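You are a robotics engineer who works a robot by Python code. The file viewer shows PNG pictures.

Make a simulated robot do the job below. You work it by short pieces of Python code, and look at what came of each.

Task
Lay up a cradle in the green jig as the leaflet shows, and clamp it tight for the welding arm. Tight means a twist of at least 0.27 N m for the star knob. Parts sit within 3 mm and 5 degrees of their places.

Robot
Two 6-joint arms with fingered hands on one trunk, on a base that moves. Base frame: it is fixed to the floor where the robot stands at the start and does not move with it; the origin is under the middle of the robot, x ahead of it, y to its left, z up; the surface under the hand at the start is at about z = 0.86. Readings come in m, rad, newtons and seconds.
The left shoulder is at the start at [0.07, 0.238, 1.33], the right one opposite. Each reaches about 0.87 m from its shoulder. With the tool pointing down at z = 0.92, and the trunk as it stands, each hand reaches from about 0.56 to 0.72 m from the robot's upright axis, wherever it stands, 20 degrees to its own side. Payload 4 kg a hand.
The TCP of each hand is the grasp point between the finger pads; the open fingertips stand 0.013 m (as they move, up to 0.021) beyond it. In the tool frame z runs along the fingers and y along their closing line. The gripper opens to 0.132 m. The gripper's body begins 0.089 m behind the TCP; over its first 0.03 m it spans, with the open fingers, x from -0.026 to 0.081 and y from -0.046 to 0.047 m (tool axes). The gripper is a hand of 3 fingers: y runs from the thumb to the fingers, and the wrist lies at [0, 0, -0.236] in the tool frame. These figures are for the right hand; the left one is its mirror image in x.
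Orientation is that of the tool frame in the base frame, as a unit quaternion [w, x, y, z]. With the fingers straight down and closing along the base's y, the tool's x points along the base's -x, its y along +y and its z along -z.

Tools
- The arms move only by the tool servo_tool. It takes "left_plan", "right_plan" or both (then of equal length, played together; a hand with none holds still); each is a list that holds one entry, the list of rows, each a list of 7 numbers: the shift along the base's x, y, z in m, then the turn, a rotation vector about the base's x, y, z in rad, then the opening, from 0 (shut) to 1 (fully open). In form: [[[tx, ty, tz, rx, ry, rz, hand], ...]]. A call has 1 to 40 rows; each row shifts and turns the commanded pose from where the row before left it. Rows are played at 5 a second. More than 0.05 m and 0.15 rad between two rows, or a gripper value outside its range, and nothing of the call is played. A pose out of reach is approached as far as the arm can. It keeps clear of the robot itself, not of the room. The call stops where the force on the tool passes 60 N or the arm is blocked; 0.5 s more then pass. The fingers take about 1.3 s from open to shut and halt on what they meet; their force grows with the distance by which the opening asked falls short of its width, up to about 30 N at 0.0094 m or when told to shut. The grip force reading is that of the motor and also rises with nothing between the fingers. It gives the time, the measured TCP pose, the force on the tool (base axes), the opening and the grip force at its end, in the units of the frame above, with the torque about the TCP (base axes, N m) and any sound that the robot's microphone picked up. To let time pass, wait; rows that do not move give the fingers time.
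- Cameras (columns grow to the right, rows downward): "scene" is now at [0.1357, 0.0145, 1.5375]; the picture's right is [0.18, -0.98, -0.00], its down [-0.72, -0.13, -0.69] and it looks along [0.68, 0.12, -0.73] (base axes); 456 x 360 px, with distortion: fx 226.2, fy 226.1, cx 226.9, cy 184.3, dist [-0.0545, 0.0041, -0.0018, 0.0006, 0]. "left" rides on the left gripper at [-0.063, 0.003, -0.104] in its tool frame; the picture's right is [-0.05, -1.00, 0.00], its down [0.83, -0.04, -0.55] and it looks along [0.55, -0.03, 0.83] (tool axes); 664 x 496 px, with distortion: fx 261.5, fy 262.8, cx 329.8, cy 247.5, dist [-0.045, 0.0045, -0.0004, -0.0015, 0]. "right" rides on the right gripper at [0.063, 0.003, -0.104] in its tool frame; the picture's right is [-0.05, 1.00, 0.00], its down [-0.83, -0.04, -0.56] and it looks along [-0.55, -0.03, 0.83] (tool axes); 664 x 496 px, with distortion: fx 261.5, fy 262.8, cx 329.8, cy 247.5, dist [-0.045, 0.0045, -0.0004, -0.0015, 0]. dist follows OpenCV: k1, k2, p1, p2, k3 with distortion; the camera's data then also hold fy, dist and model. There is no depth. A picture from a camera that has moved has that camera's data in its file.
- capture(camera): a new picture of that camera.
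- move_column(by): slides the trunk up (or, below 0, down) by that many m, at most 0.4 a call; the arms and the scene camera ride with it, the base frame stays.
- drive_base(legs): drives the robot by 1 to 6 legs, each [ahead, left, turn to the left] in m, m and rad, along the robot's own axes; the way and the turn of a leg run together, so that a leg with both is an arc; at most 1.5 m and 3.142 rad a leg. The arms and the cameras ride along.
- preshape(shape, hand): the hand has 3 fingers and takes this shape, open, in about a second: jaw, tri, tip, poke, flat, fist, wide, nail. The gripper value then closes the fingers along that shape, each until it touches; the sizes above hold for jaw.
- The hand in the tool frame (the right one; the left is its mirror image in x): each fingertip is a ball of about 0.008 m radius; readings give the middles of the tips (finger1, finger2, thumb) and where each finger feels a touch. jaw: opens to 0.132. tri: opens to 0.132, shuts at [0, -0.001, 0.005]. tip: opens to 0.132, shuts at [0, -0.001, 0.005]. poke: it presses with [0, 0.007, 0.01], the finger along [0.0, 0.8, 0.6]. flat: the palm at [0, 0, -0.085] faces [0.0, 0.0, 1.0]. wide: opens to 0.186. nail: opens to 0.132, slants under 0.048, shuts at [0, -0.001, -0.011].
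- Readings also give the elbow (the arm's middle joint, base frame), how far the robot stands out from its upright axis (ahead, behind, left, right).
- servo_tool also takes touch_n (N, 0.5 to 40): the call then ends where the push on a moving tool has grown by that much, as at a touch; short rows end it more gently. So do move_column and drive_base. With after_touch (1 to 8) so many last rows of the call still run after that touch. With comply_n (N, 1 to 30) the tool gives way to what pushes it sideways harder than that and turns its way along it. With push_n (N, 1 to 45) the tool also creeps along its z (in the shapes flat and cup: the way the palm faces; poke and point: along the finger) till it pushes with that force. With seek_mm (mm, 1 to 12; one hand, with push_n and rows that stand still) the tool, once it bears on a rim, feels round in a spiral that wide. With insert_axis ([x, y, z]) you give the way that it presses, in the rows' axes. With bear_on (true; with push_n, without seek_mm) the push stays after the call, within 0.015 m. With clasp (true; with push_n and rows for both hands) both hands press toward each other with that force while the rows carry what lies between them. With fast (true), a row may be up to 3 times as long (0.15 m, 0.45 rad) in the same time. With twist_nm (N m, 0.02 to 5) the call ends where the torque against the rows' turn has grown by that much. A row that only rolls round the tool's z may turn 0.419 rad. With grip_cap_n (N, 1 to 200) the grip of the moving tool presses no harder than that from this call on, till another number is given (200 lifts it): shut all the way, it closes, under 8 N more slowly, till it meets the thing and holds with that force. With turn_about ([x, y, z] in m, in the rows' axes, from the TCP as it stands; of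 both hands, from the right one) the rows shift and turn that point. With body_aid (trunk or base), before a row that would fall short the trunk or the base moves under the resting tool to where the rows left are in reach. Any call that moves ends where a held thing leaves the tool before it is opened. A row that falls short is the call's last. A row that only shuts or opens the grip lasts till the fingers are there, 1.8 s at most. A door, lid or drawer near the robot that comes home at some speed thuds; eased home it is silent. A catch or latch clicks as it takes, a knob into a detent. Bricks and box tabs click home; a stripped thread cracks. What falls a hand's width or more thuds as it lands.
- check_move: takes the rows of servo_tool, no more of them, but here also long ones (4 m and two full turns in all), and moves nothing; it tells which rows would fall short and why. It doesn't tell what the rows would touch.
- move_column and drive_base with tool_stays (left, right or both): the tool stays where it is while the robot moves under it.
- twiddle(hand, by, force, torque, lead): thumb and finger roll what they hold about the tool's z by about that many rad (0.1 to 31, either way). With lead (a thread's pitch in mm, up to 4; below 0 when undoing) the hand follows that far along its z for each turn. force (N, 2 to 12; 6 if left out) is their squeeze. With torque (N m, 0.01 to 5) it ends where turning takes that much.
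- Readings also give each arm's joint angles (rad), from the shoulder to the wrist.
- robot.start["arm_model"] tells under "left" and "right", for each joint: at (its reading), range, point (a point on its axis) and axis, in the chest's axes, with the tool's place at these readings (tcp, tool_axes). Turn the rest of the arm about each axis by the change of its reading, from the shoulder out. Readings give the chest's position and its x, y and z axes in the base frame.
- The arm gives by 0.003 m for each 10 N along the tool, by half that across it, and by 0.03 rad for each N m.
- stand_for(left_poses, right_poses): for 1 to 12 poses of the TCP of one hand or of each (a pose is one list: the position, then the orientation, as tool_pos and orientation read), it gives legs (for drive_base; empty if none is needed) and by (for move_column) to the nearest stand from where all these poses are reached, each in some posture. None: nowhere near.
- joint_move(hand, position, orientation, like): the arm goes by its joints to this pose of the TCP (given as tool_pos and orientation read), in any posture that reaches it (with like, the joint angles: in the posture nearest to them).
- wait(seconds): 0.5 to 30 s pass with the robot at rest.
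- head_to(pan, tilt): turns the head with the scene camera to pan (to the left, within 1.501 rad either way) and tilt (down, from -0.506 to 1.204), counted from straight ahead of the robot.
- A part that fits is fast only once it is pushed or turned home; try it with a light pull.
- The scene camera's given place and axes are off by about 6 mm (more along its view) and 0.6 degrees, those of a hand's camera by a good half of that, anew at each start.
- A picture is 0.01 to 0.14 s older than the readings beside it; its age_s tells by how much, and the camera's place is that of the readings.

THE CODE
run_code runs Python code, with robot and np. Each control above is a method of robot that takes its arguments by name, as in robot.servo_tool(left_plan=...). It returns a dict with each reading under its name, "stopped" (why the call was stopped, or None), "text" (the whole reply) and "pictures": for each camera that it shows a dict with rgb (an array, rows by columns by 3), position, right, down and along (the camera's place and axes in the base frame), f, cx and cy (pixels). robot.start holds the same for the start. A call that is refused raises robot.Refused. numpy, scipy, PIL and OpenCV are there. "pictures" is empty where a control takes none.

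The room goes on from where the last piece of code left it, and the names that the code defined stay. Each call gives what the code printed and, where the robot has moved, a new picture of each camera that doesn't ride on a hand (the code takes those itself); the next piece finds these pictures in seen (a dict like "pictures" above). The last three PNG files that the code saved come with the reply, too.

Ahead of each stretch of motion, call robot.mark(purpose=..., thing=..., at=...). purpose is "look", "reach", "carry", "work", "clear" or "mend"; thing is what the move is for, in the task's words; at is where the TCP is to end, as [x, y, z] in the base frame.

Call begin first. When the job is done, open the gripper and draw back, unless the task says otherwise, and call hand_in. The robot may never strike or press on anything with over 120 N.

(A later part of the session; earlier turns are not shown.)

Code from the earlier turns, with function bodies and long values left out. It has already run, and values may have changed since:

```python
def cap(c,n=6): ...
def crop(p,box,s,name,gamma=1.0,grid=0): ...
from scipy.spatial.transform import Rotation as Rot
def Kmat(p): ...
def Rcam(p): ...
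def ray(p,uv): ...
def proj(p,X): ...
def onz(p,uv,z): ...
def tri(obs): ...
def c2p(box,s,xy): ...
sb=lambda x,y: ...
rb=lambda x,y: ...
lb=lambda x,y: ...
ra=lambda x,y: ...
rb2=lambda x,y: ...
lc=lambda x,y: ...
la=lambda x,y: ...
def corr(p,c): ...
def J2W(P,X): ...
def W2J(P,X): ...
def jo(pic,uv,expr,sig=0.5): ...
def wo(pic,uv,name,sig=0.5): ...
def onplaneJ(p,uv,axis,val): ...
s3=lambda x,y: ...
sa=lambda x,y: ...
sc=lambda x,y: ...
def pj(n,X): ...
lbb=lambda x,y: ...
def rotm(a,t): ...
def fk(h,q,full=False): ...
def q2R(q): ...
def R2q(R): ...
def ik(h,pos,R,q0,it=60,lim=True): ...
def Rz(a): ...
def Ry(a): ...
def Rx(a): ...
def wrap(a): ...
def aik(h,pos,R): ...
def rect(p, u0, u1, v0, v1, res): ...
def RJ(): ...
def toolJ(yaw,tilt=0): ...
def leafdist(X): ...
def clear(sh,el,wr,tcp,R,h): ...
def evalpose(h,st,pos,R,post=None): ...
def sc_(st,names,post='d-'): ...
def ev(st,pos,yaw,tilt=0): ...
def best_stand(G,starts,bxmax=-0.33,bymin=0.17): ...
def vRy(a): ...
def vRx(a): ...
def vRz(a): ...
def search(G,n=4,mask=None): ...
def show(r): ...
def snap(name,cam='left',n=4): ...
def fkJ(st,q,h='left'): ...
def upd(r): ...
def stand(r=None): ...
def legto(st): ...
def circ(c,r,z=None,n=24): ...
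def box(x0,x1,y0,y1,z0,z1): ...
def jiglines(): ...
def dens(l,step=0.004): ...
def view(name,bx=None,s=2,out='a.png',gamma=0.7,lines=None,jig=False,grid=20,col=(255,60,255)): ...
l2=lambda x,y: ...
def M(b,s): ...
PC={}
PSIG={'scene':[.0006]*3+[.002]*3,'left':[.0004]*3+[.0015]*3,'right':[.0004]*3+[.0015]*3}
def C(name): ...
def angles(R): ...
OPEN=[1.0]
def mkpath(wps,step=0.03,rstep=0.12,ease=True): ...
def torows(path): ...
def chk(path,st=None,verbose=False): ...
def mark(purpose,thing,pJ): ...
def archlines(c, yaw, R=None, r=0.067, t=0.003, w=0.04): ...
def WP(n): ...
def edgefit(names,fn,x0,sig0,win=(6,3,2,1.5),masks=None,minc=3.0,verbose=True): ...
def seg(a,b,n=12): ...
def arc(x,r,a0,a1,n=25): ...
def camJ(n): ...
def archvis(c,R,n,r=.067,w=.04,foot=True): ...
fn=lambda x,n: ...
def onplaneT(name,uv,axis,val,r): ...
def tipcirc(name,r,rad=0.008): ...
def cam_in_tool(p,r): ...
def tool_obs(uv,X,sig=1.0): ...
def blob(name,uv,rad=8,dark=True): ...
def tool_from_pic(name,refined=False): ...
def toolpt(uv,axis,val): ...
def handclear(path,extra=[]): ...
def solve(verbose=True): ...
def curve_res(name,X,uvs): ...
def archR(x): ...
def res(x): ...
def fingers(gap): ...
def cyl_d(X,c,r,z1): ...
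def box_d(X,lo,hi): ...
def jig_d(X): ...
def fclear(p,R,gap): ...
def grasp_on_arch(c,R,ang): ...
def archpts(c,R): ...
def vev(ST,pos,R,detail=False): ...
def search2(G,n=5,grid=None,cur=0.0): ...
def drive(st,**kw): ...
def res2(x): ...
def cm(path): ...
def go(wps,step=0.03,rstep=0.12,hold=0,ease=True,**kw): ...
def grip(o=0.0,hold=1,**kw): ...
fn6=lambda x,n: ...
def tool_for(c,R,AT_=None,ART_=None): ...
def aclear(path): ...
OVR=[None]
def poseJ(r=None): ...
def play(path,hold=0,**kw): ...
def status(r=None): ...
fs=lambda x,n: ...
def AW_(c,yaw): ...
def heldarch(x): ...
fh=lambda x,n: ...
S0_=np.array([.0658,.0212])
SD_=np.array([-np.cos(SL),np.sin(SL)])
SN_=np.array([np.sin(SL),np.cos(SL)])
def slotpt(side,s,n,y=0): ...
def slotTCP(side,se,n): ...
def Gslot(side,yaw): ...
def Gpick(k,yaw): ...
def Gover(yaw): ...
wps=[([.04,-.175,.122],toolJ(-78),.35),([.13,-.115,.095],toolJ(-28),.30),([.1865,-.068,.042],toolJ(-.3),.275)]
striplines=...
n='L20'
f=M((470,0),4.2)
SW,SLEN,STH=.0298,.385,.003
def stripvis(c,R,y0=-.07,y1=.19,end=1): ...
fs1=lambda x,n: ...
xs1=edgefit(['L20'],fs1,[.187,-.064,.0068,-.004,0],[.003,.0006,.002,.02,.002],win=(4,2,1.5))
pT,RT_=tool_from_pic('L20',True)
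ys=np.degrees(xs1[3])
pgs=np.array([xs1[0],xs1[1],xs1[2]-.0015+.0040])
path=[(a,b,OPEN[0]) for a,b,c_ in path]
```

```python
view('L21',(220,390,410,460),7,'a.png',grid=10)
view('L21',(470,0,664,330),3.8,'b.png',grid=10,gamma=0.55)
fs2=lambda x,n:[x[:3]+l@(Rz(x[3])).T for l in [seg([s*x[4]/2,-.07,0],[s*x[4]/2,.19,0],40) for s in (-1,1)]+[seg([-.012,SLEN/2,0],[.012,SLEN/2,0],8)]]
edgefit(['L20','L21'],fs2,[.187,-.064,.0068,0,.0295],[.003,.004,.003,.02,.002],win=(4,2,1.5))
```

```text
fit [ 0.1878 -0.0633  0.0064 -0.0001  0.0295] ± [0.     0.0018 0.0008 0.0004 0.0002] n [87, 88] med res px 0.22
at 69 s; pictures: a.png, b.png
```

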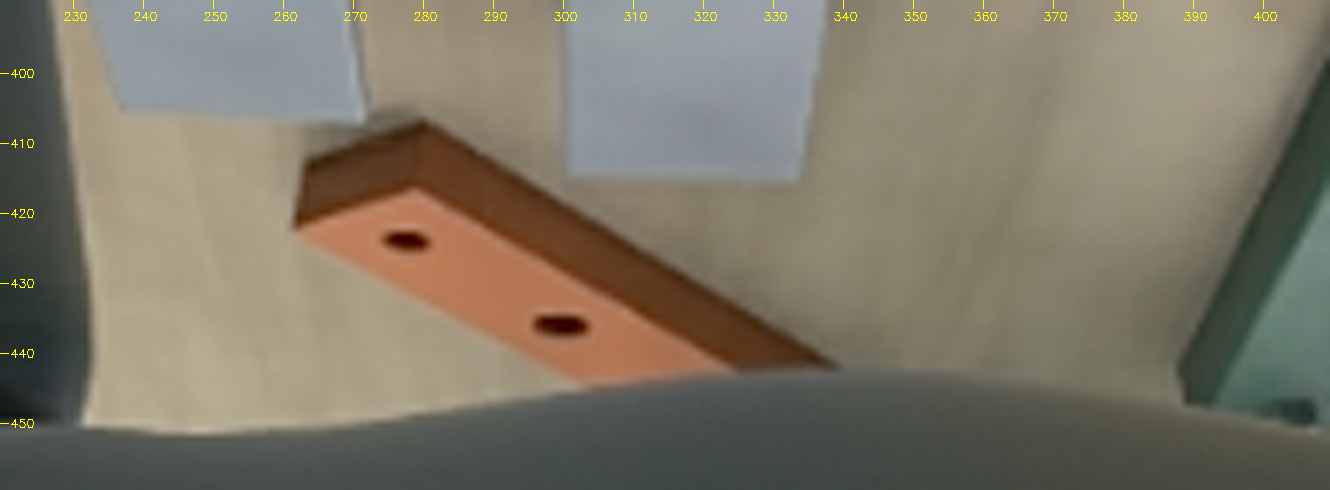

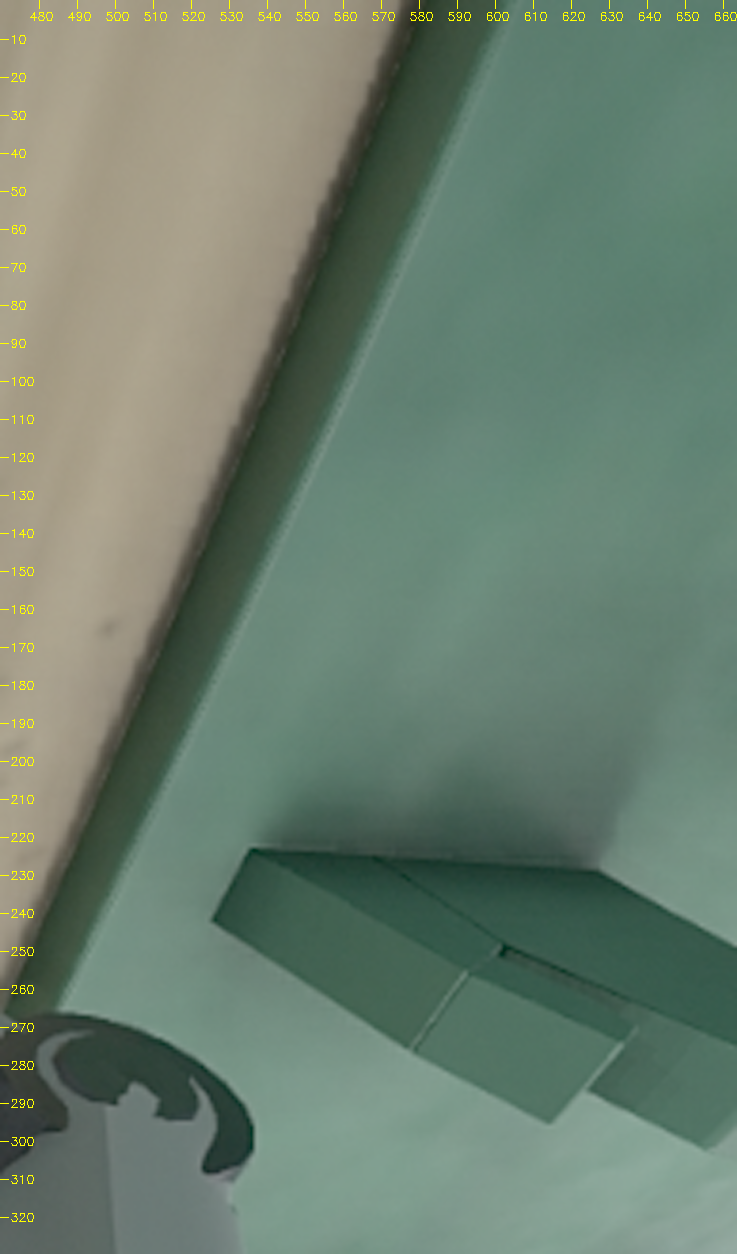

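```python
n='L21'; f=M((220,390),7)
wo(n,f(800,183),'s1l');wo(n,f(566,178),'s1lf');wo(n,f(368,123),'s2l');wo(n,f(122,112),'s2lf');wo(n,f(406,240),'h2',.3);wo(n,f(560,325),'h1',.3)
f=M((470,0),3.8); jo(n,f(250,848),'qx1,-qy-qt,0');jo(n,f(211,920),'qx1,-qy+qt,0');jo(n,f(598,869),'qx0,-qy-qt,0')
solve(False); print(PC['L21']*1000)
xq=edgefit(['L20','L21'],fs2,[.187,-.064,.0066,0,.0295],[.003,.001,.001,.02,.002],win=(3,2,1.5))
pT,RT_=tool_from_pic('L21',True); print(pT,angles(RT_)); OVR[0]=(pT,RT_)
SW=.0295
pgs=np.array([xq[0],-.064,xq[2]-.0015+.0042]); ys=np.degrees(xq[3])
mark("reach","near strip",pgs)
r=play([(pgs,toolJ(ys),OPEN[0]),(pgs,toolJ(ys),OPEN[0]),(pgs,toolJ(ys),0.0)],hold=2,grip_cap_n=26)
snap('L22'); view('L22',(150,0,520,440),2.8,'a.png',lines=fs2(xq,'L22'))
print(r['left_fingertips'])
```

```text
[ 0.3083  0.539   0.7644 -0.5183 -0.5603  0.5397]
fit [ 0.1876 -0.064   0.0069 -0.0008  0.0293] ± [0.     0.0008 0.0004 0.0005 0.0001] n [88, 88] med res px 0.36
[ 0.1869 -0.0595  0.0079] [ 0.17  0.04 -0.09]
t 70.8 stop None | J [187.5 -62.6   8.8] ang [-0.28  0.16 -0.02] | F_J [-0.1 -0.2  0.1] T_J [0.01 0.01 0.03] | gap 0.0251 grip 26.2 | dz 0.159 {'left_touch': [[-0.0121, 0.0158, 0.0055], [0.0123, 0.0163, 0.0045], [-0.0002, -0.0135, 0.0042]]}
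[[-0.0125, 0.0216, 0.0049], [0.0119, 0.0216, 0.0051], [0.0005, -0.02, 0.0037]]
at 71 s; pictures: scene, a.png
```

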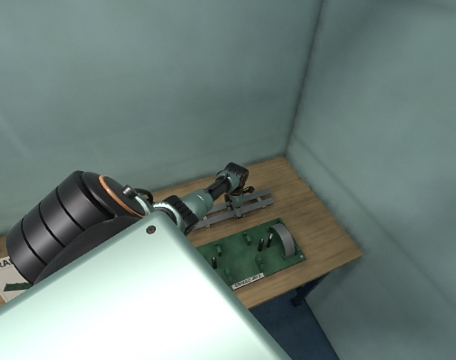

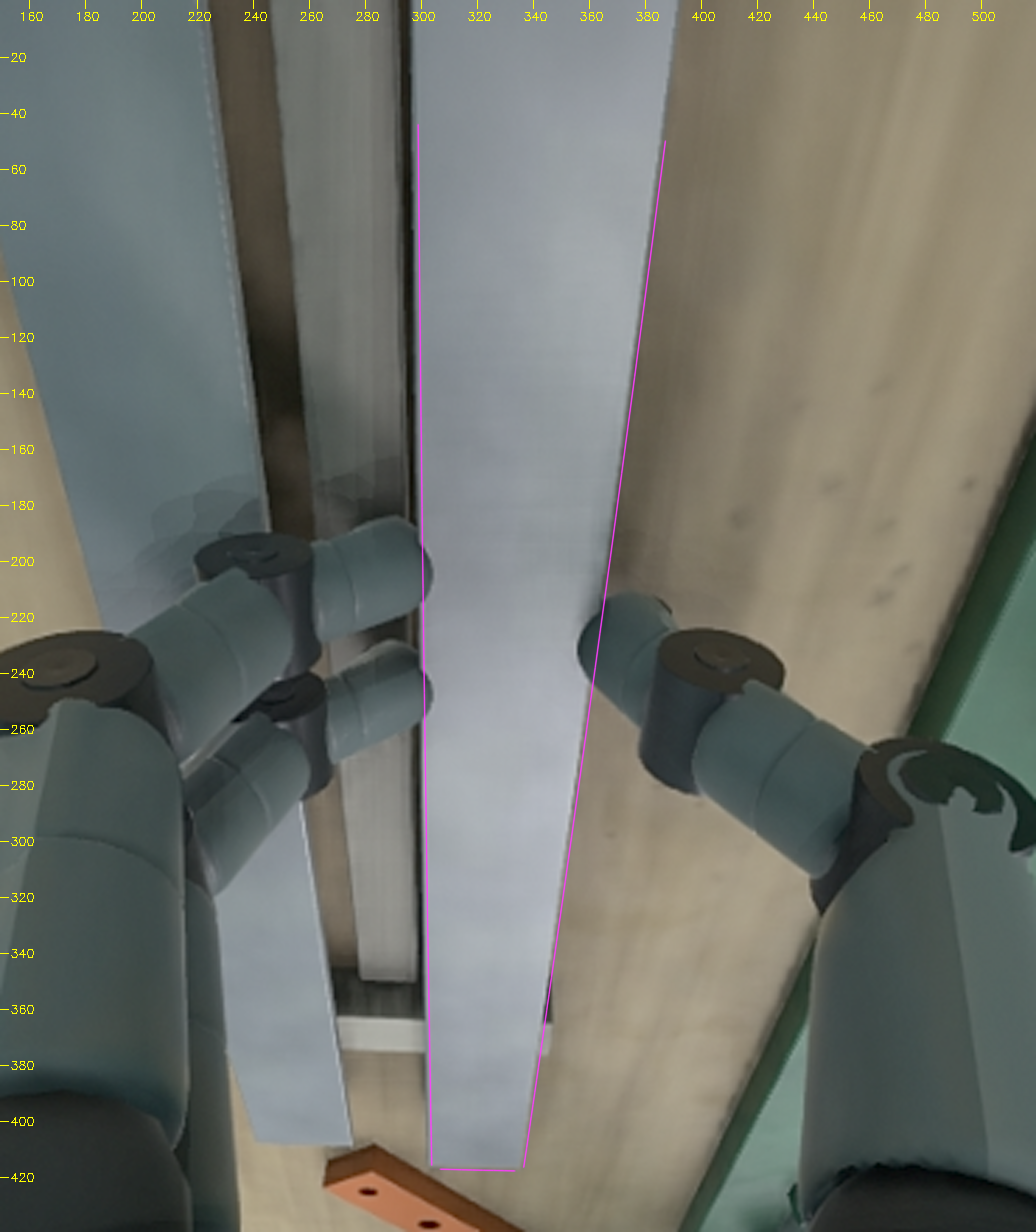

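```python
pT,RT_=tool_from_pic('L22')
ST_=np.array([0.,.001,.0027]); SRT=np.array([[0,1,0],[1,0,0],[0,0,-1.]])   # strip top centre and axes in the tool frame
print(RT_.T@(np.array([xq[0],-.064,xq[2]])-pT)*1000, RT_.T)
STN=np.array([-.63,.24,np.radians(-76),.16]); s0=stand()
def carried(p,R,sa,sb):
    Q=Rz(sb[2]-sa[2]); return np.array([sb[0],sb[1],0])+Q@(np.array(p)-[sa[0],sa[1],0]),Q@R
pre=carried([-.055,-.005,.138],toolJ(0,18),STN,s0); print(pre[0],angles(pre[1]))
def strippts(p,R): 
    g=np.array([[x,y,z] for x in (-.015,0,.015) for y in np.linspace(-.1925,.1925,155) for z in (0,-.003)]); return p+(ST_+g@SRT.T)@R.T
def sclear(path,thr=0.015):
    for p,R,o in path:
        X=strippts(p,R); D=jig_d(X); Y=np.abs(X); dr=np.hypot(Y[:,0],X[:,2])-.0678; dy=np.maximum(.1645-Y[:,1],Y[:,1]-.2045); D['arch']=np.where((dr>0)&(dy>0),np.hypot(dr,dy),np.maximum(dr,dy)); D['leaf']=leafdist(X)-.04; del D['post']
        print(np.round(p*1000),angles(R)[1],{k:round(float(v.min()*1000),1) for k,v in D.items() if v.min()<thr},fclear(p,R,.026))
p,R=poseJ()
path=mkpath([(p+[0,0,.012],R,0),(p+[-.002,.01,.05],R,0),(pre[0],pre[1],0)],step=.025,rstep=.08); chk(path); print(cm(path)); sclear(path)
sclear([carried(pre[0],pre[1],s0,s0+(STN-s0)*t)+(0,) for t in np.linspace(0,1,7)],.04)
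mark("carry","near strip to the near slots",slotTCP(-1,0,0))
r=play(path,hold=2)
snap('L23'); pT,RT_=tool_from_pic('L23')
view('L23',(150,0,664,440),2.5,'a.png',lines=striplines(pT+RT_@ST_,RT_@SRT,w=SW))
```

```text
[ 0.4753 -0.5811  1.1757] [[ 0.0052  1.     -0.0013]
 [ 1.     -0.0052  0.0016]
 [ 0.0016 -0.0013 -1.    ]]
[0.1964 0.0557 0.138 ] [ 5.25 17.92  1.7 ]
rows 10 min margin 0.299 at 6 min clearance 0.075 max dq 0.14
True
[187. -63.  18.] 0.16 {} {'table': 16.7}
[187. -59.  35.] 0.16 {} {}
[186. -53.  56.] 0.16 {} {}
[187. -37.  70.] 2.74 {} {}
[189. -19.  83.] 5.67 {} {}
[191.  -1.  96.] 8.6 {} {}
[192.  16. 109.] 11.52 {} {}
[194.  34. 122.] 14.43 {} {}
[196.  49. 133.] 16.76 {} {}
[196.  56. 138.] 17.92 {} {}
[196.  56. 138.] 17.92 {} {}
[155.  45. 138.] 17.95 {'leaf': 39.7} {}
[113.  35. 138.] 17.97 {'leaf': 27.2} {}
[ 71.  25. 138.] 17.98 {'leaf': 30.6} {}
[ 29.  15. 138.] 17.99 {'stud': 36.3} {}
[-13.   5. 138.] 18.0 {'stud': 39.3} {}
[-55.  -5. 138.] 18.0 {} {}
t 74.2 stop None | J [194.4  54.3 138.3] ang [ 5.6  17.76  2.03] | F_J [-0.3  0.  -3.3] T_J [ 0.01 -0.02  0.04] | gap 0.0251 grip 26.4 | dz 0.158 {'left_touch': [[-0.012, 0.0157, 0.0065], [0.0122, 0.0164, 0.0042], [0.0001, -0.0146, 0.004]]}
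at 74 s; pictures: scene, a.png
```

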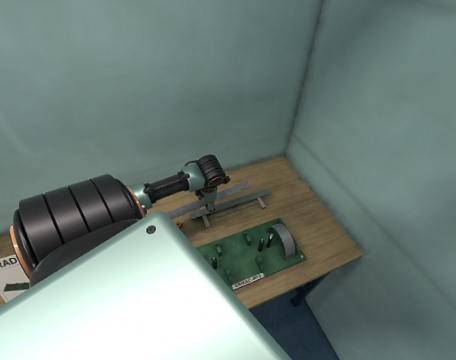

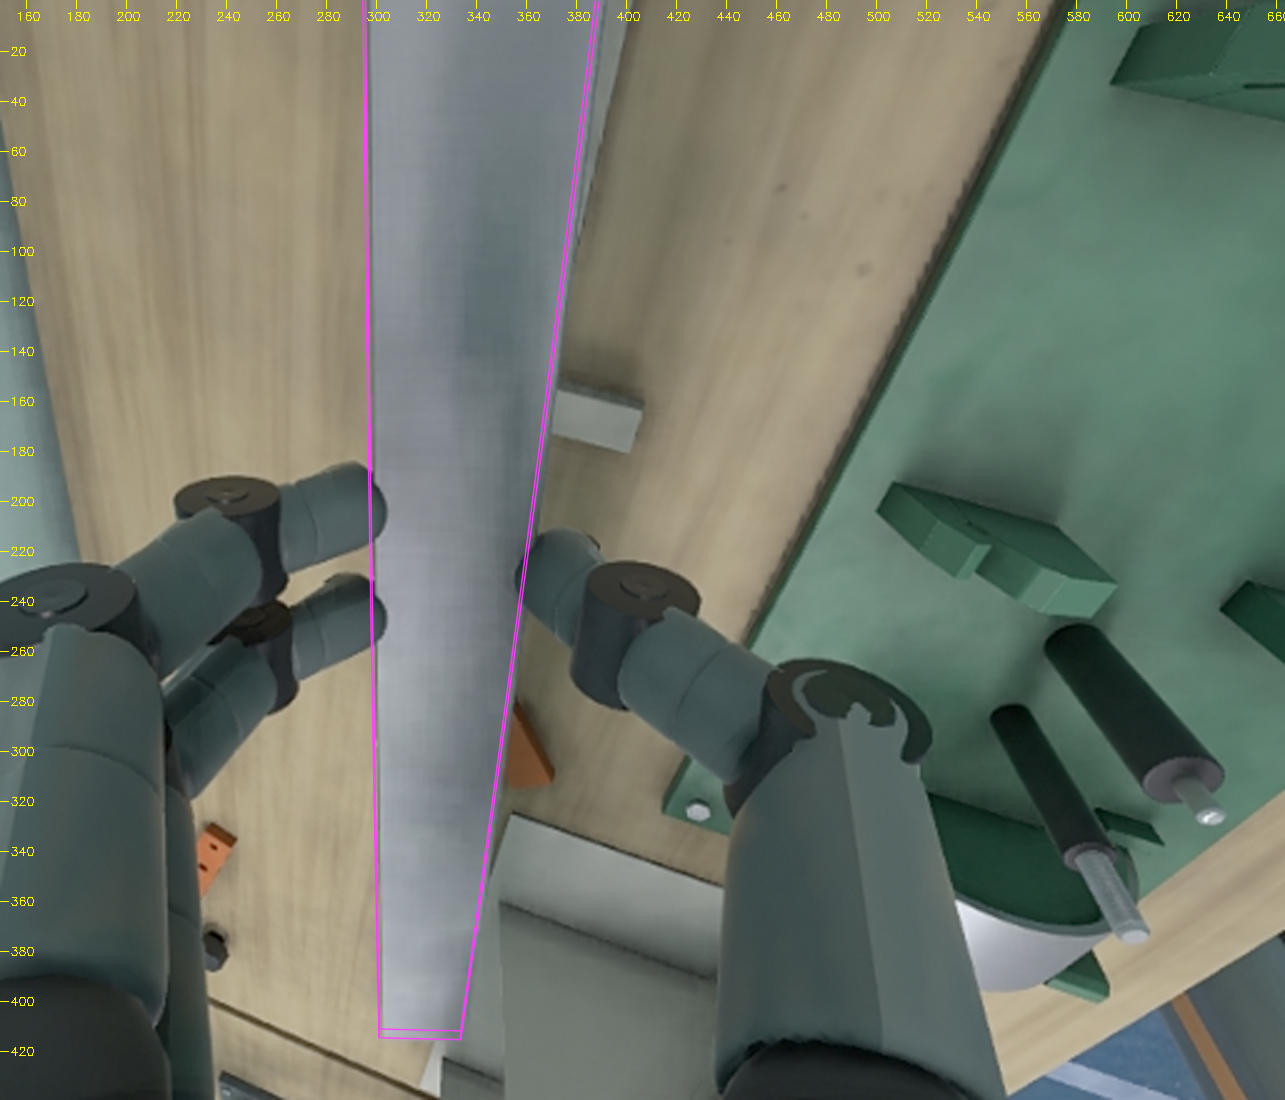

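```python
r=drive(STN)
snap('L24'); pT,RT_=tool_from_pic('L24')
view('L24',(150,0,664,440),2.5,'a.png',lines=striplines(pT+RT_@ST_,RT_@SRT,w=SW),jig=True)
view('L23',(520,310,630,410),9,'b.png',gamma=0.55,grid=10)
```

```text
t 76.6 stop None | J [-59.6  -9.4 139.8] ang [ 0.23 18.01  0.17] | F_J [ 0.3 -0.6 -2.3] T_J [0.03 0.02 0.  ] | gap 0.0251 grip 25.9 | dz 0.159 {'left_touch': [[-0.012, 0.0161, 0.0049], [0.0111, 0.0167, 0.0044], [-0.0002, -0.0144, 0.0039]]}
stand [-0.6317  0.2395 -1.3294  0.1593] -76.17127974863722
at 77 s; pictures: scene, a.png, b.png
```

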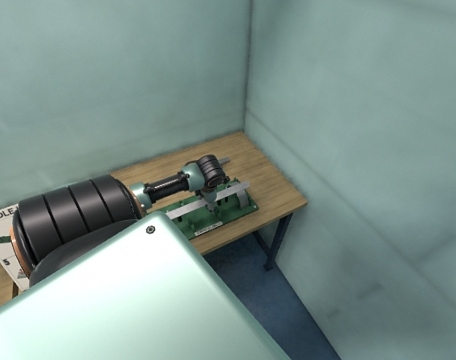

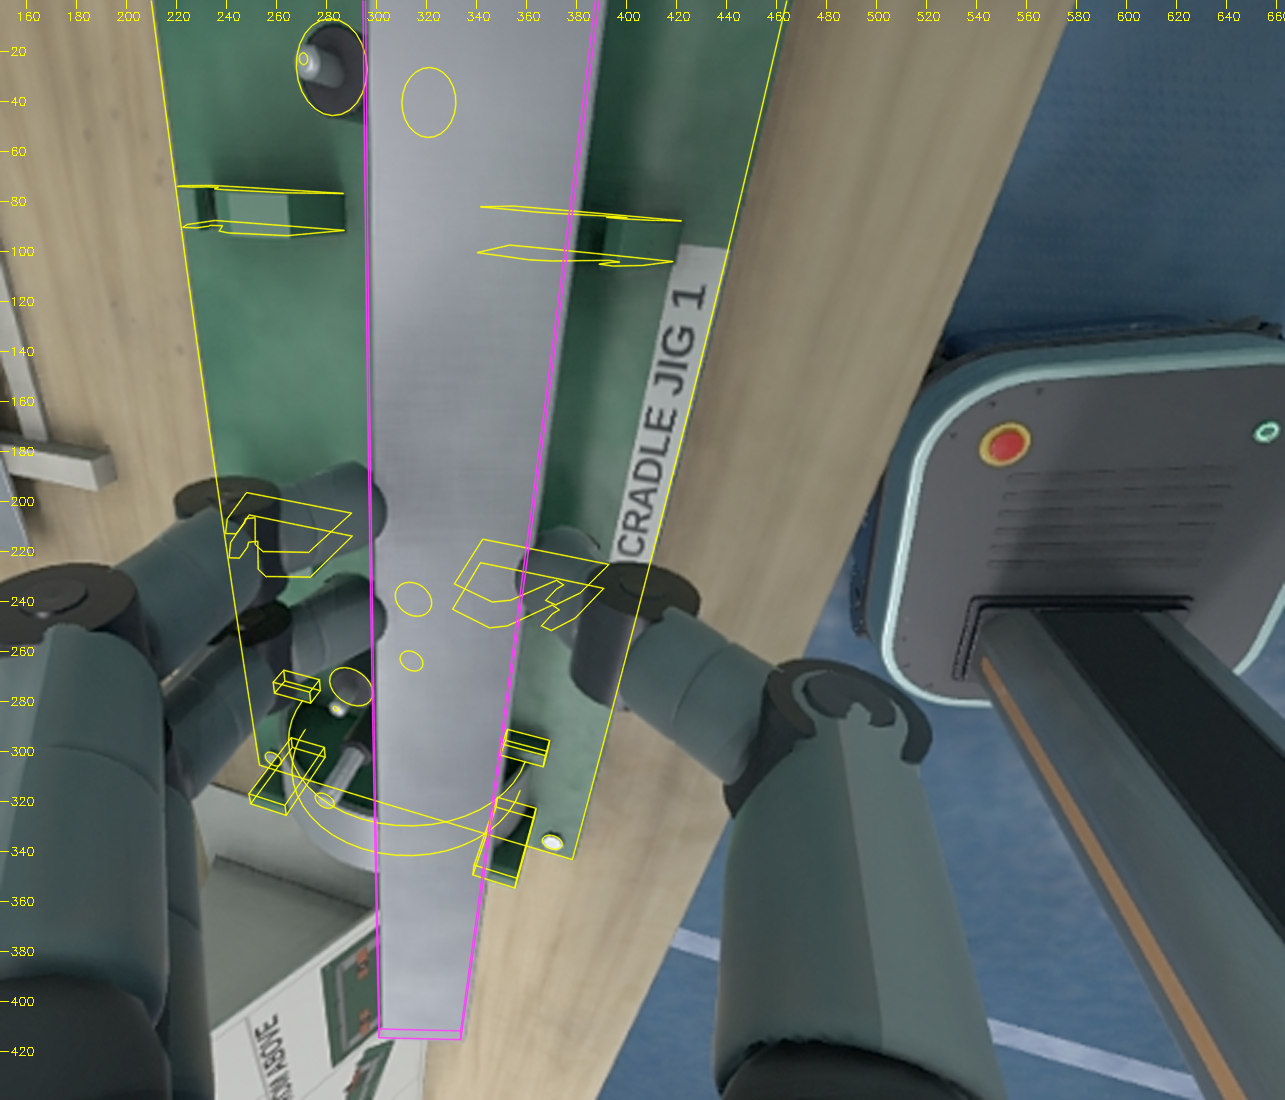

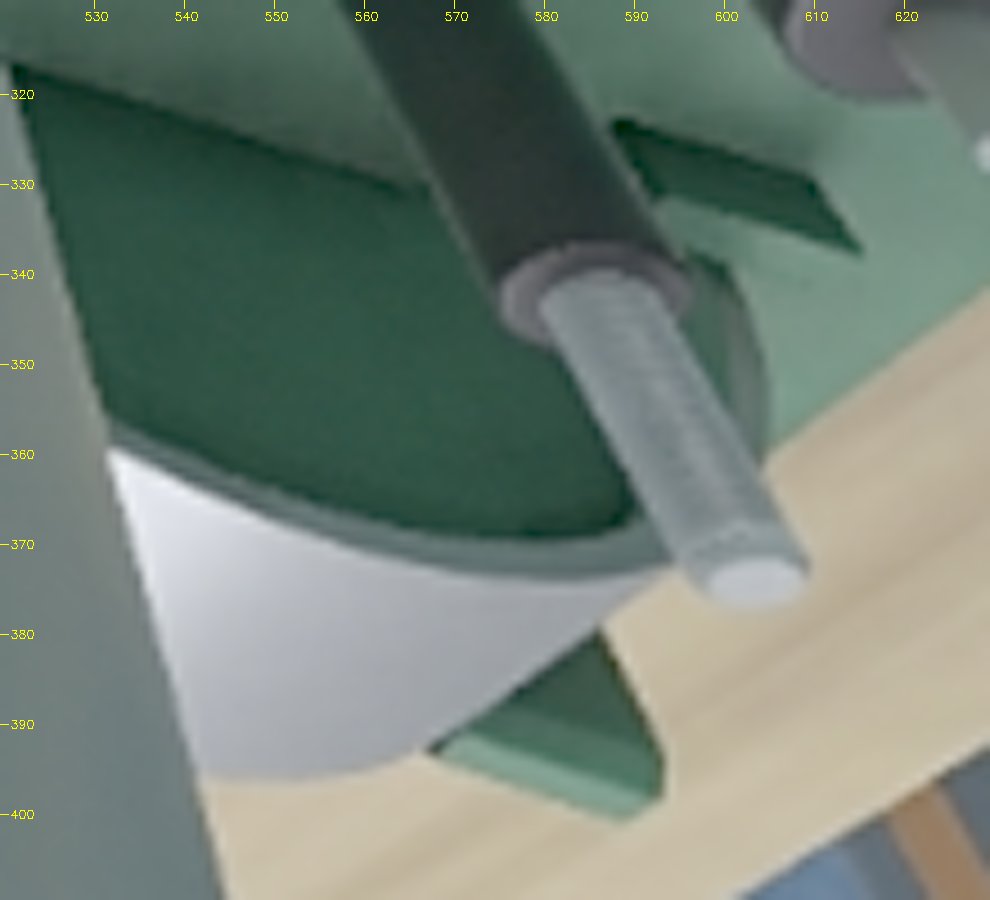

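```python
fst=lambda x,n:[tool_from_pic(n,True)[0]+(np.array([x[0],x[1],x[2]])+l@(Rot.from_rotvec([0,x[4],x[3]]).as_matrix()@SRT).T)@tool_from_pic(n,True)[1].T for l in [seg([s*SW/2,-.06,0],[s*SW/2,.19,0],50) for s in (-1,1)]+[seg([-.012,SLEN/2,0],[.012,SLEN/2,0],8)]]
FMS=[(280,180,312,265),(350,205,385,252)]
for n in ['L22','L23','L24']:
    PC[n]=np.zeros(6)
    xt=edgefit([n],fst,[0.0005,.0005,.0022,0,0],[.0005,.002,.002,.02,.02],win=(4,2,1.5),masks={n:FMS})
def slotpose(side,se,n,y,yaw,ST,SR):
    Rs=Ry(-np.radians(-side*58.5))@Rz(np.radians(yaw))     # strip axes in J
    Rt=Rs@SR.T; c=slotpt(side,se+.015,n+TS,y); return c-Rt@ST,Rt
TS=.0037
ST_=np.array(xt[:3]); SRT=Rot.from_rotvec([0,xt[4],xt[3]]).as_matrix()@np.array([[0,1,0],[1,0,0],[0,0,-1.]])
p1,R1=slotpose(-1,.021,.004,0,0,ST_,SRT); print(p1,angles(R1))
path=mkpath([([-.068,-.004,.105],toolJ(0,45),0),(p1+[-.008,0,.014],R1,0),(p1,R1,0)],step=.02,rstep=.11); chk(path); sclear(path)
if cm(path):
    r=play(path,hold=2)
    snap('L25'); pT,RT_=tool_from_pic('L25')
    view('L25',(120,0,560,450),2.8,'a.png',lines=striplines(pT+RT_@ST_,RT_@SRT,w=SW),jig=True)
    view('L25',(120,0,560,450),2.8,'b.png',gamma=0.6)
```

```text
fit [ 0.0006  0.0001  0.002  -0.0031  0.0012] ± [0.0005 0.     0.0003 0.0005 0.0019] n [94] med res px 0.15
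fit [ 0.0005 -0.0001  0.0039 -0.003   0.0074] ± [0.0005 0.     0.0003 0.0005 0.0021] n [90] med res px 0.23
fit [ 0.0001 -0.      0.0025 -0.0019  0.0013] ± [0.0008 0.     0.0003 0.0005 0.0022] n [94] med res px 0.23
[-0.0557 -0.0001  0.0572] [-0.11 58.5  -0.07]
rows 10 min margin 0.31 at 8 min clearance 0.247 max dq 0.19
[-60.  -9. 137.] 20.18 {} {}
[-62.  -8. 131.] 24.52 {} {}
[-63.  -7. 124.] 29.94 {} {}
[-65.  -6. 117.] 35.37 {} {}
[-67.  -5. 110.] 40.8 {} {}
[-68.  -4. 102.] 46.22 {} {}
[-66.  -2.  88.] 51.65 {} {}
[-64.  -0.  75.] 57.07 {} {}
[-59.  -0.  63.] 58.5 {'saddle': 14.5, 'ostop': 12.7, 'arch': 10.5} {}
[-56.  -0.  57.] 58.5 {'saddle': 8.2, 'ostop': 12.5, 'arch': 4.2} {}
t 79.5 stop None | J [-53.4   1.   56.9] ang [-0.03 58.16  0.05] | F_J [ 0.1 -0.2 -3.2] T_J [-0.02  0.02  0.01] | gap 0.0253 grip 26.3 | dz 0.159 {'left_touch': [[-0.0128, 0.0154, 0.0053], [0.011, 0.016, 0.0054], [0.0, -0.0143, 0.004]]}
at 79 s; pictures: scene, a.png, b.png
```

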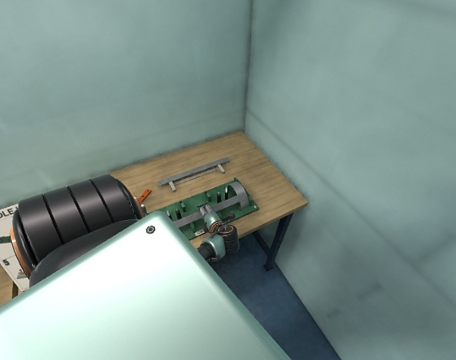

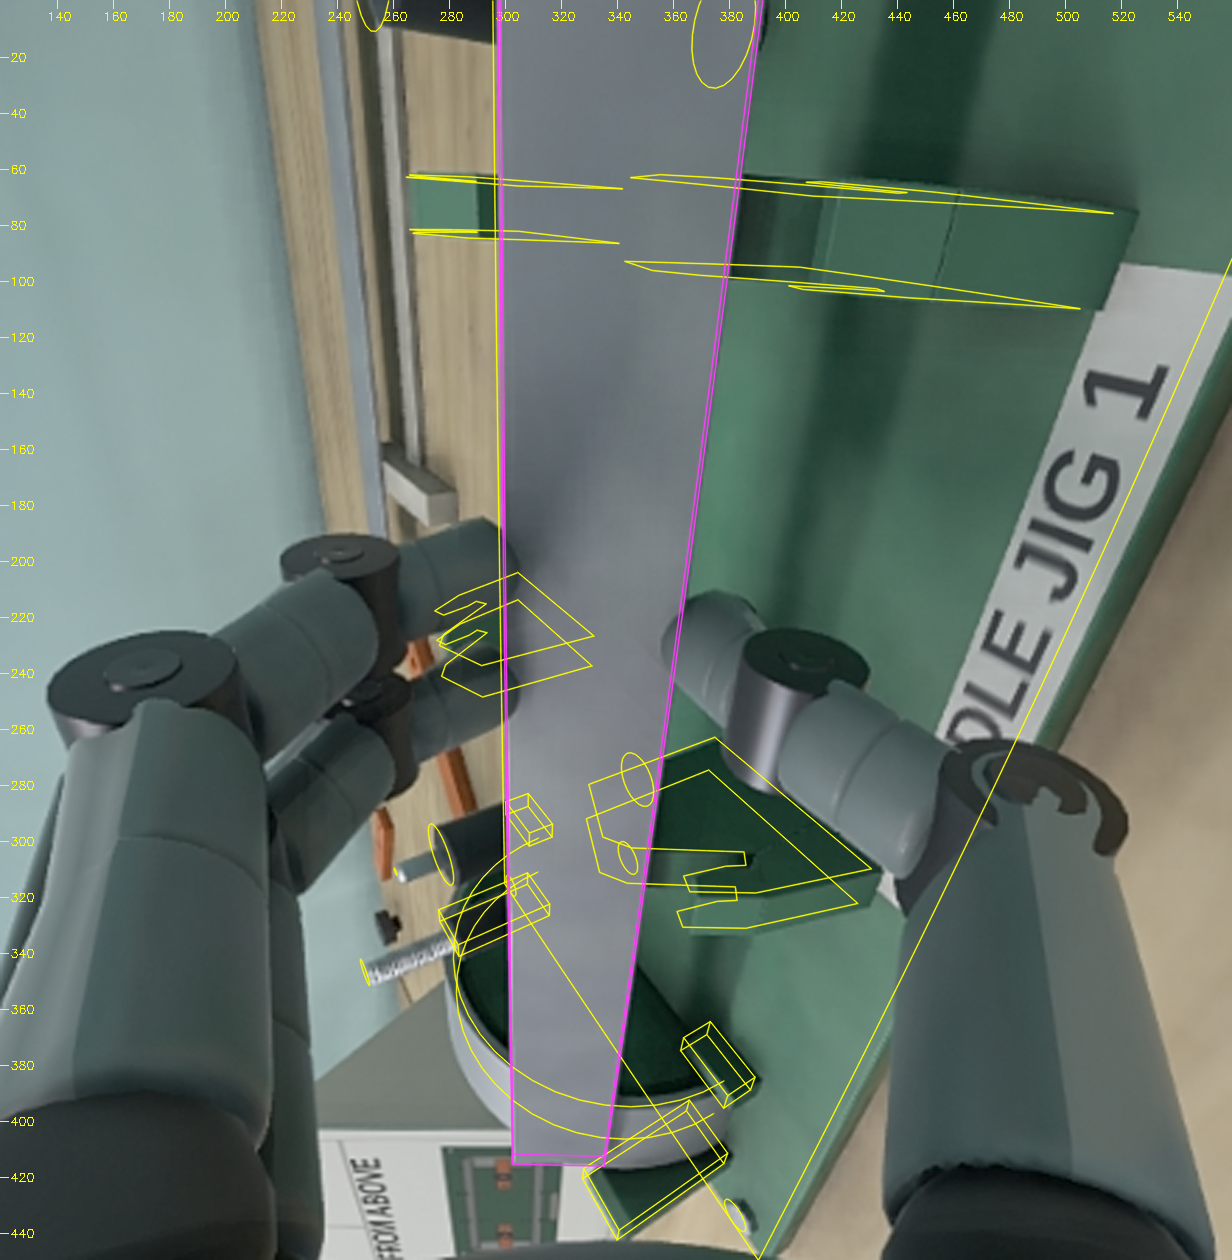

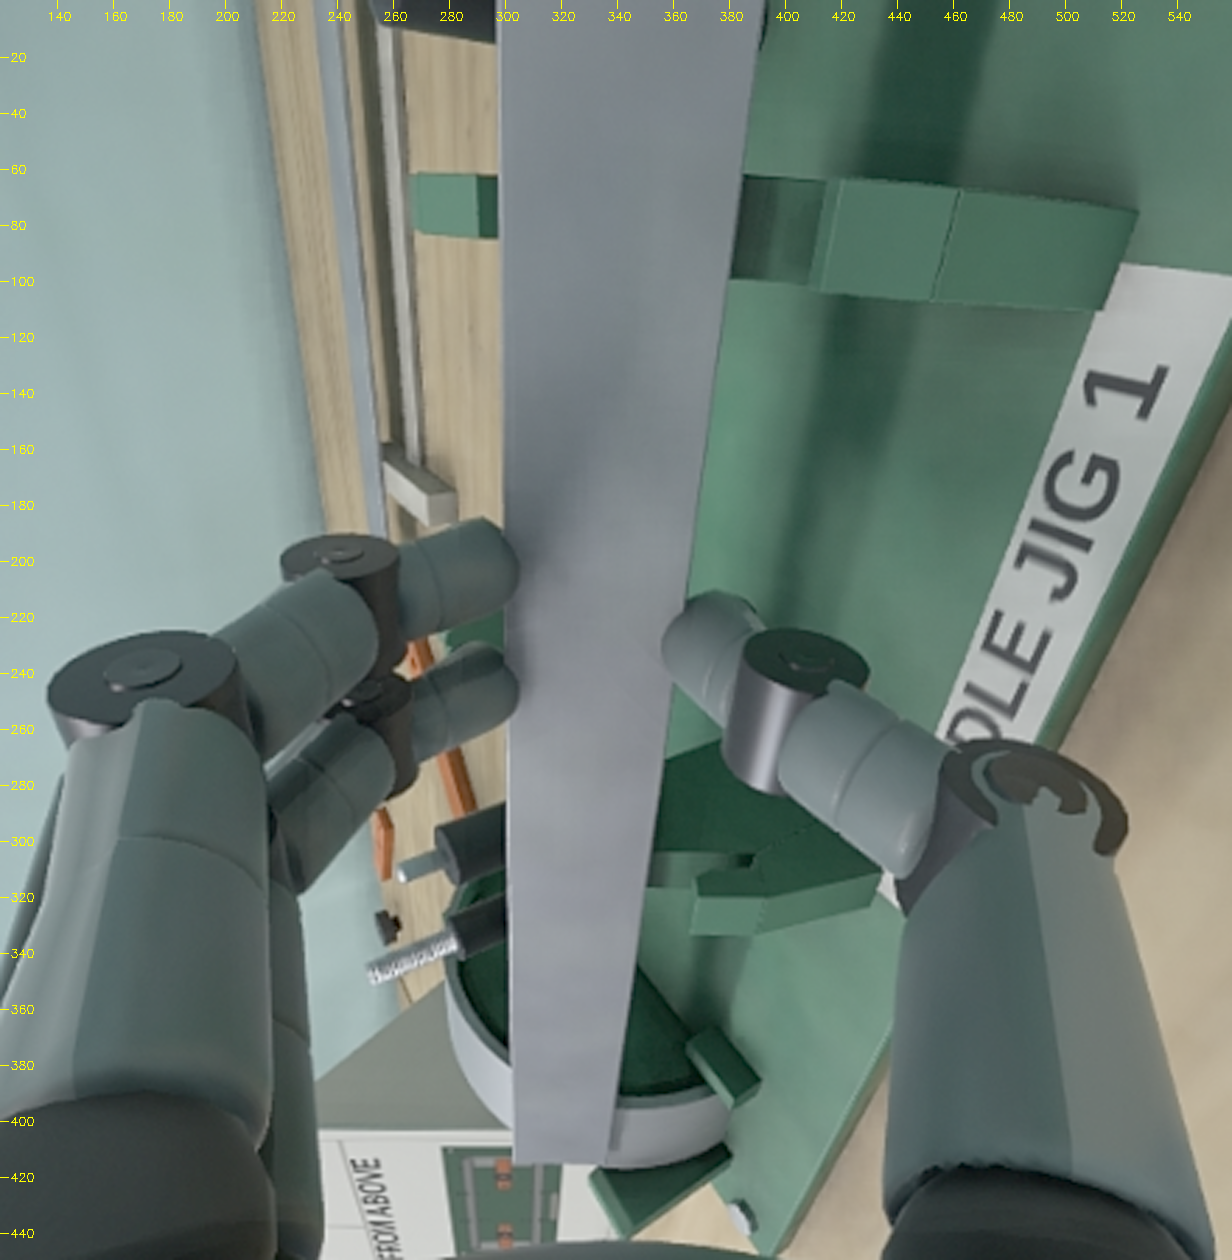

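```python
PSIG['left']=[.001]*3+[.002]*3
n='L25'; f=M((120,0),2.8)
jo(n,f(1138,212),'-qx1,-qy-qt,0');jo(n,f(1102,310),'-qx1,-qy+qt,0');jo(n,f(883,873),'-qx1,qy-qt,0');jo(n,f(869,907),'-qx1,qy+qt,0');jo(n,f(477,174),'qx0,-qy-qt,qz0');jo(n,f(478,236),'qx0,-qy+qt,qz0');jo(n,f(401,877),'0,ny,nz',.7);jo(n,f(372,973),'0,sy,sz',.7);jo(n,f(741,1217),'-bx,by,bz',.7)
jo(n,f(761,1081),'-x1,i0,0',.7);jo(n,f(711,1026),'-x0,i0,0',.7);jo(n,f(627,1237),'-x1,o1,oh',.7);jo(n,f(960,190),'-0.076,-qy-qt,0.0272',.7);jo(n,f(932,299),'-0.076,-qy+qt,0.0272',.7)
solve(False); print(PC['L25']*1000)
xt=edgefit(['L25'],fst,[0.0005,.0,.0025,-.002,0],[.0005,.002,.002,.02,.02],win=(4,2,1.5),masks={'L25':FMS})
pT,RT_=tool_from_pic('L25',True); print(pT,angles(RT_))
ST_=np.array(xt[:3]); SRT=Rot.from_rotvec([0,xt[4],xt[3]]).as_matrix()@np.array([[0,1,0],[1,0,0],[0,0,-1.]])
def sn(side,X): v=np.array([side*X[0],X[2]])-S0_; return np.round([v@SD_*1000,v@SN_*1000,X[1]*1000],1)
for y in (-.1925,-.06,.06,.1925): print('lower edge underside (s,n,y)',sn(-1,pT+RT_@(ST_+SRT@[-.015,y,-TS])))
view('L25',(230,380,400,460),8,'a.png',gamma=0.7,grid=10)
view('L25',(120,0,560,450),2.8,'b.png',lines=striplines(pT+RT_@ST_,RT_@SRT,w=SW),jig=True)
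view('L24',(230,355,330,450),10,'c.png',gamma=0.7,grid=10)
```

```text
[-0.7802 -0.3532  0.9209 -1.3544 -1.007  -1.0207]
fit [ 0.0003  0.0003  0.0034 -0.0006  0.0001] ± [0.0005 0.0001 0.0004 0.0006 0.0025] n [93] med res px 0.27
[-0.0517  0.0003  0.0579] [-0.01 58.23  0.2 ]
lower edge underside (s,n,y) [  24.    -0.5 -191.9]
lower edge underside (s,n,y) [ 23.9  -0.  -59.4]
lower edge underside (s,n,y) [23.9  0.4 60.6]
lower edge underside (s,n,y) [ 23.8   0.9 193.1]
at 79 s; pictures: a.png, b.png, c.png
```

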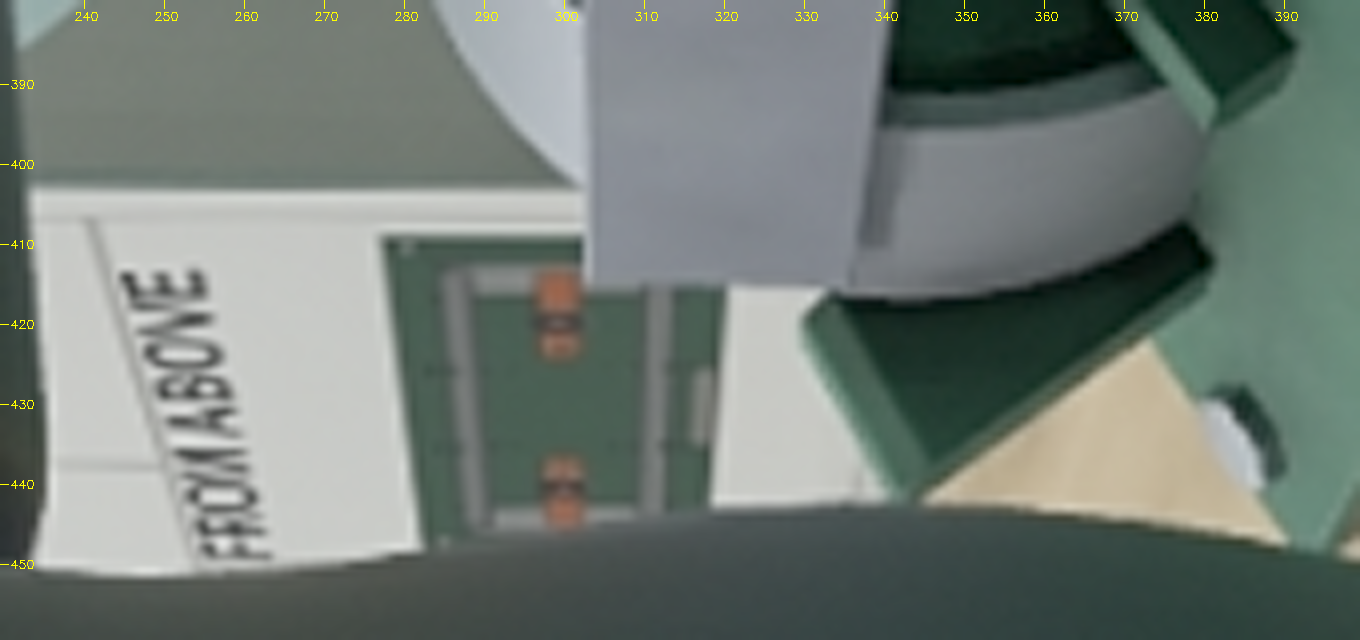

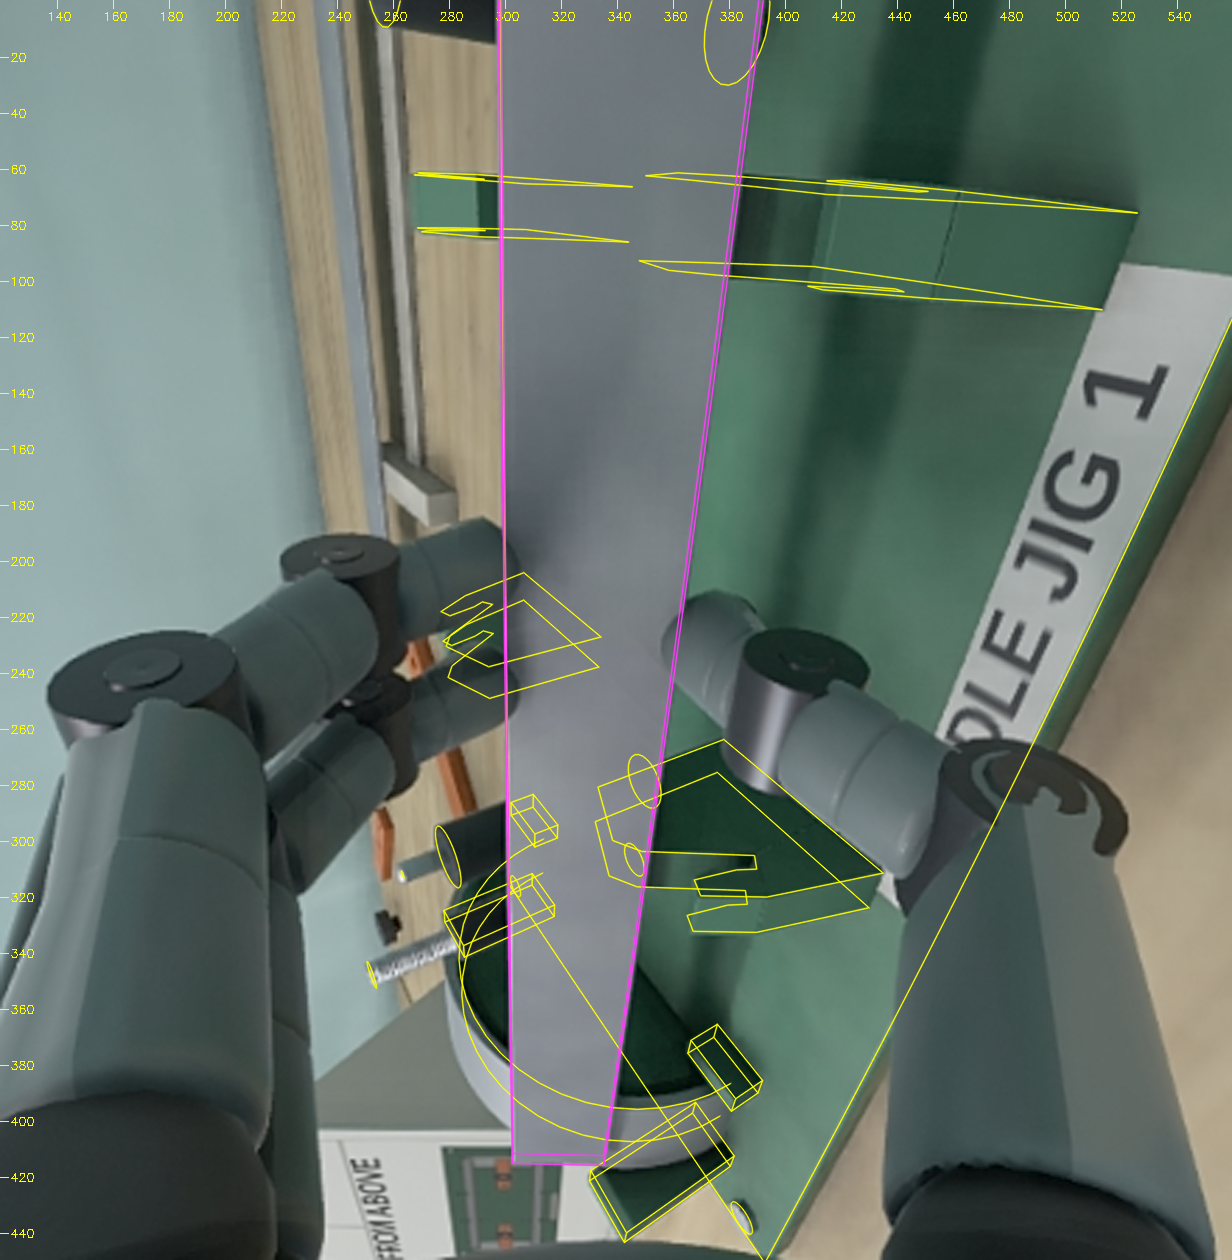

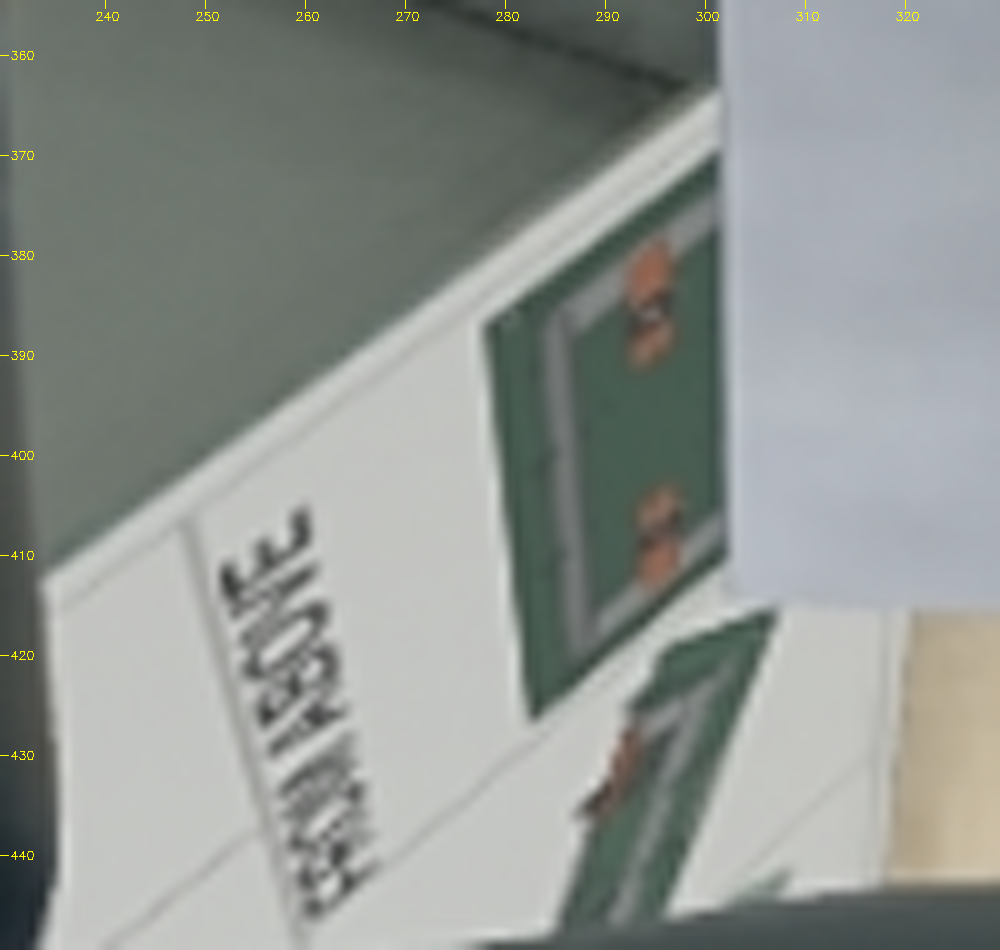

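```python
OVR[0]=(pT,RT_)
pa,Ra=slotpose(-1,.018,.0008,0,0,ST_,SRT); pb,Rb=slotpose(-1,-.002,.0005,0,0,ST_,SRT)
print(fclear(pb,Rb,.026),fclear(pb,Rb,.038))
path=mkpath([(pa,Ra,0),(pb,Rb,0)],step=.003,rstep=.02); chk(path)
if cm(path):
    mark("carry","near strip into the near slots",pb)
    r=play(path,touch_n=5)
    snap('L26'); pT,RT_=tool_from_pic('L26')
    for y in (-.1925,-.06,.06,.1925): print('lower edge underside (s,n,y)',sn(-1,pT+RT_@(ST_+SRT@[-.015,y,-TS])))
    view('L26',(120,0,560,450),2.8,'b.png',gamma=0.6)
```

```text
{'plate': 8.0, 'table': 19.1} {'plate': 2.9, 'table': 14.9}
rows 11 min margin 0.272 at 10 min clearance 0.334 max dq 0.01
t 82.5 stop stopped in row 11 (left hand): the force on the tool changed by as much as was asked; the commanded pose now lies on the row's line, as far along as the tool got | J [-66.1  -0.7  37.5] ang [-0.38 58.74 -0.48] | F_J [ 1.1  0.8 -2.8] T_J [-0.02 -0.03  0.04] | gap 0.0253 grip 25.9 | dz 0.159 {'left_touch': [[-0.0121, 0.0158, 0.0041], [0.0114, 0.0152, 0.0049], [-0.0002, -0.0134, 0.0044]]}
lower edge underside (s,n,y) [  -0.6    2.4 -193.9]
lower edge underside (s,n,y) [ -0.3   1.6 -61.4]
lower edge underside (s,n,y) [-0.1  0.8 58.6]
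lower edge underside (s,n,y) [  0.2  -0.  191.1]
at 82 s; pictures: scene, b.png
```

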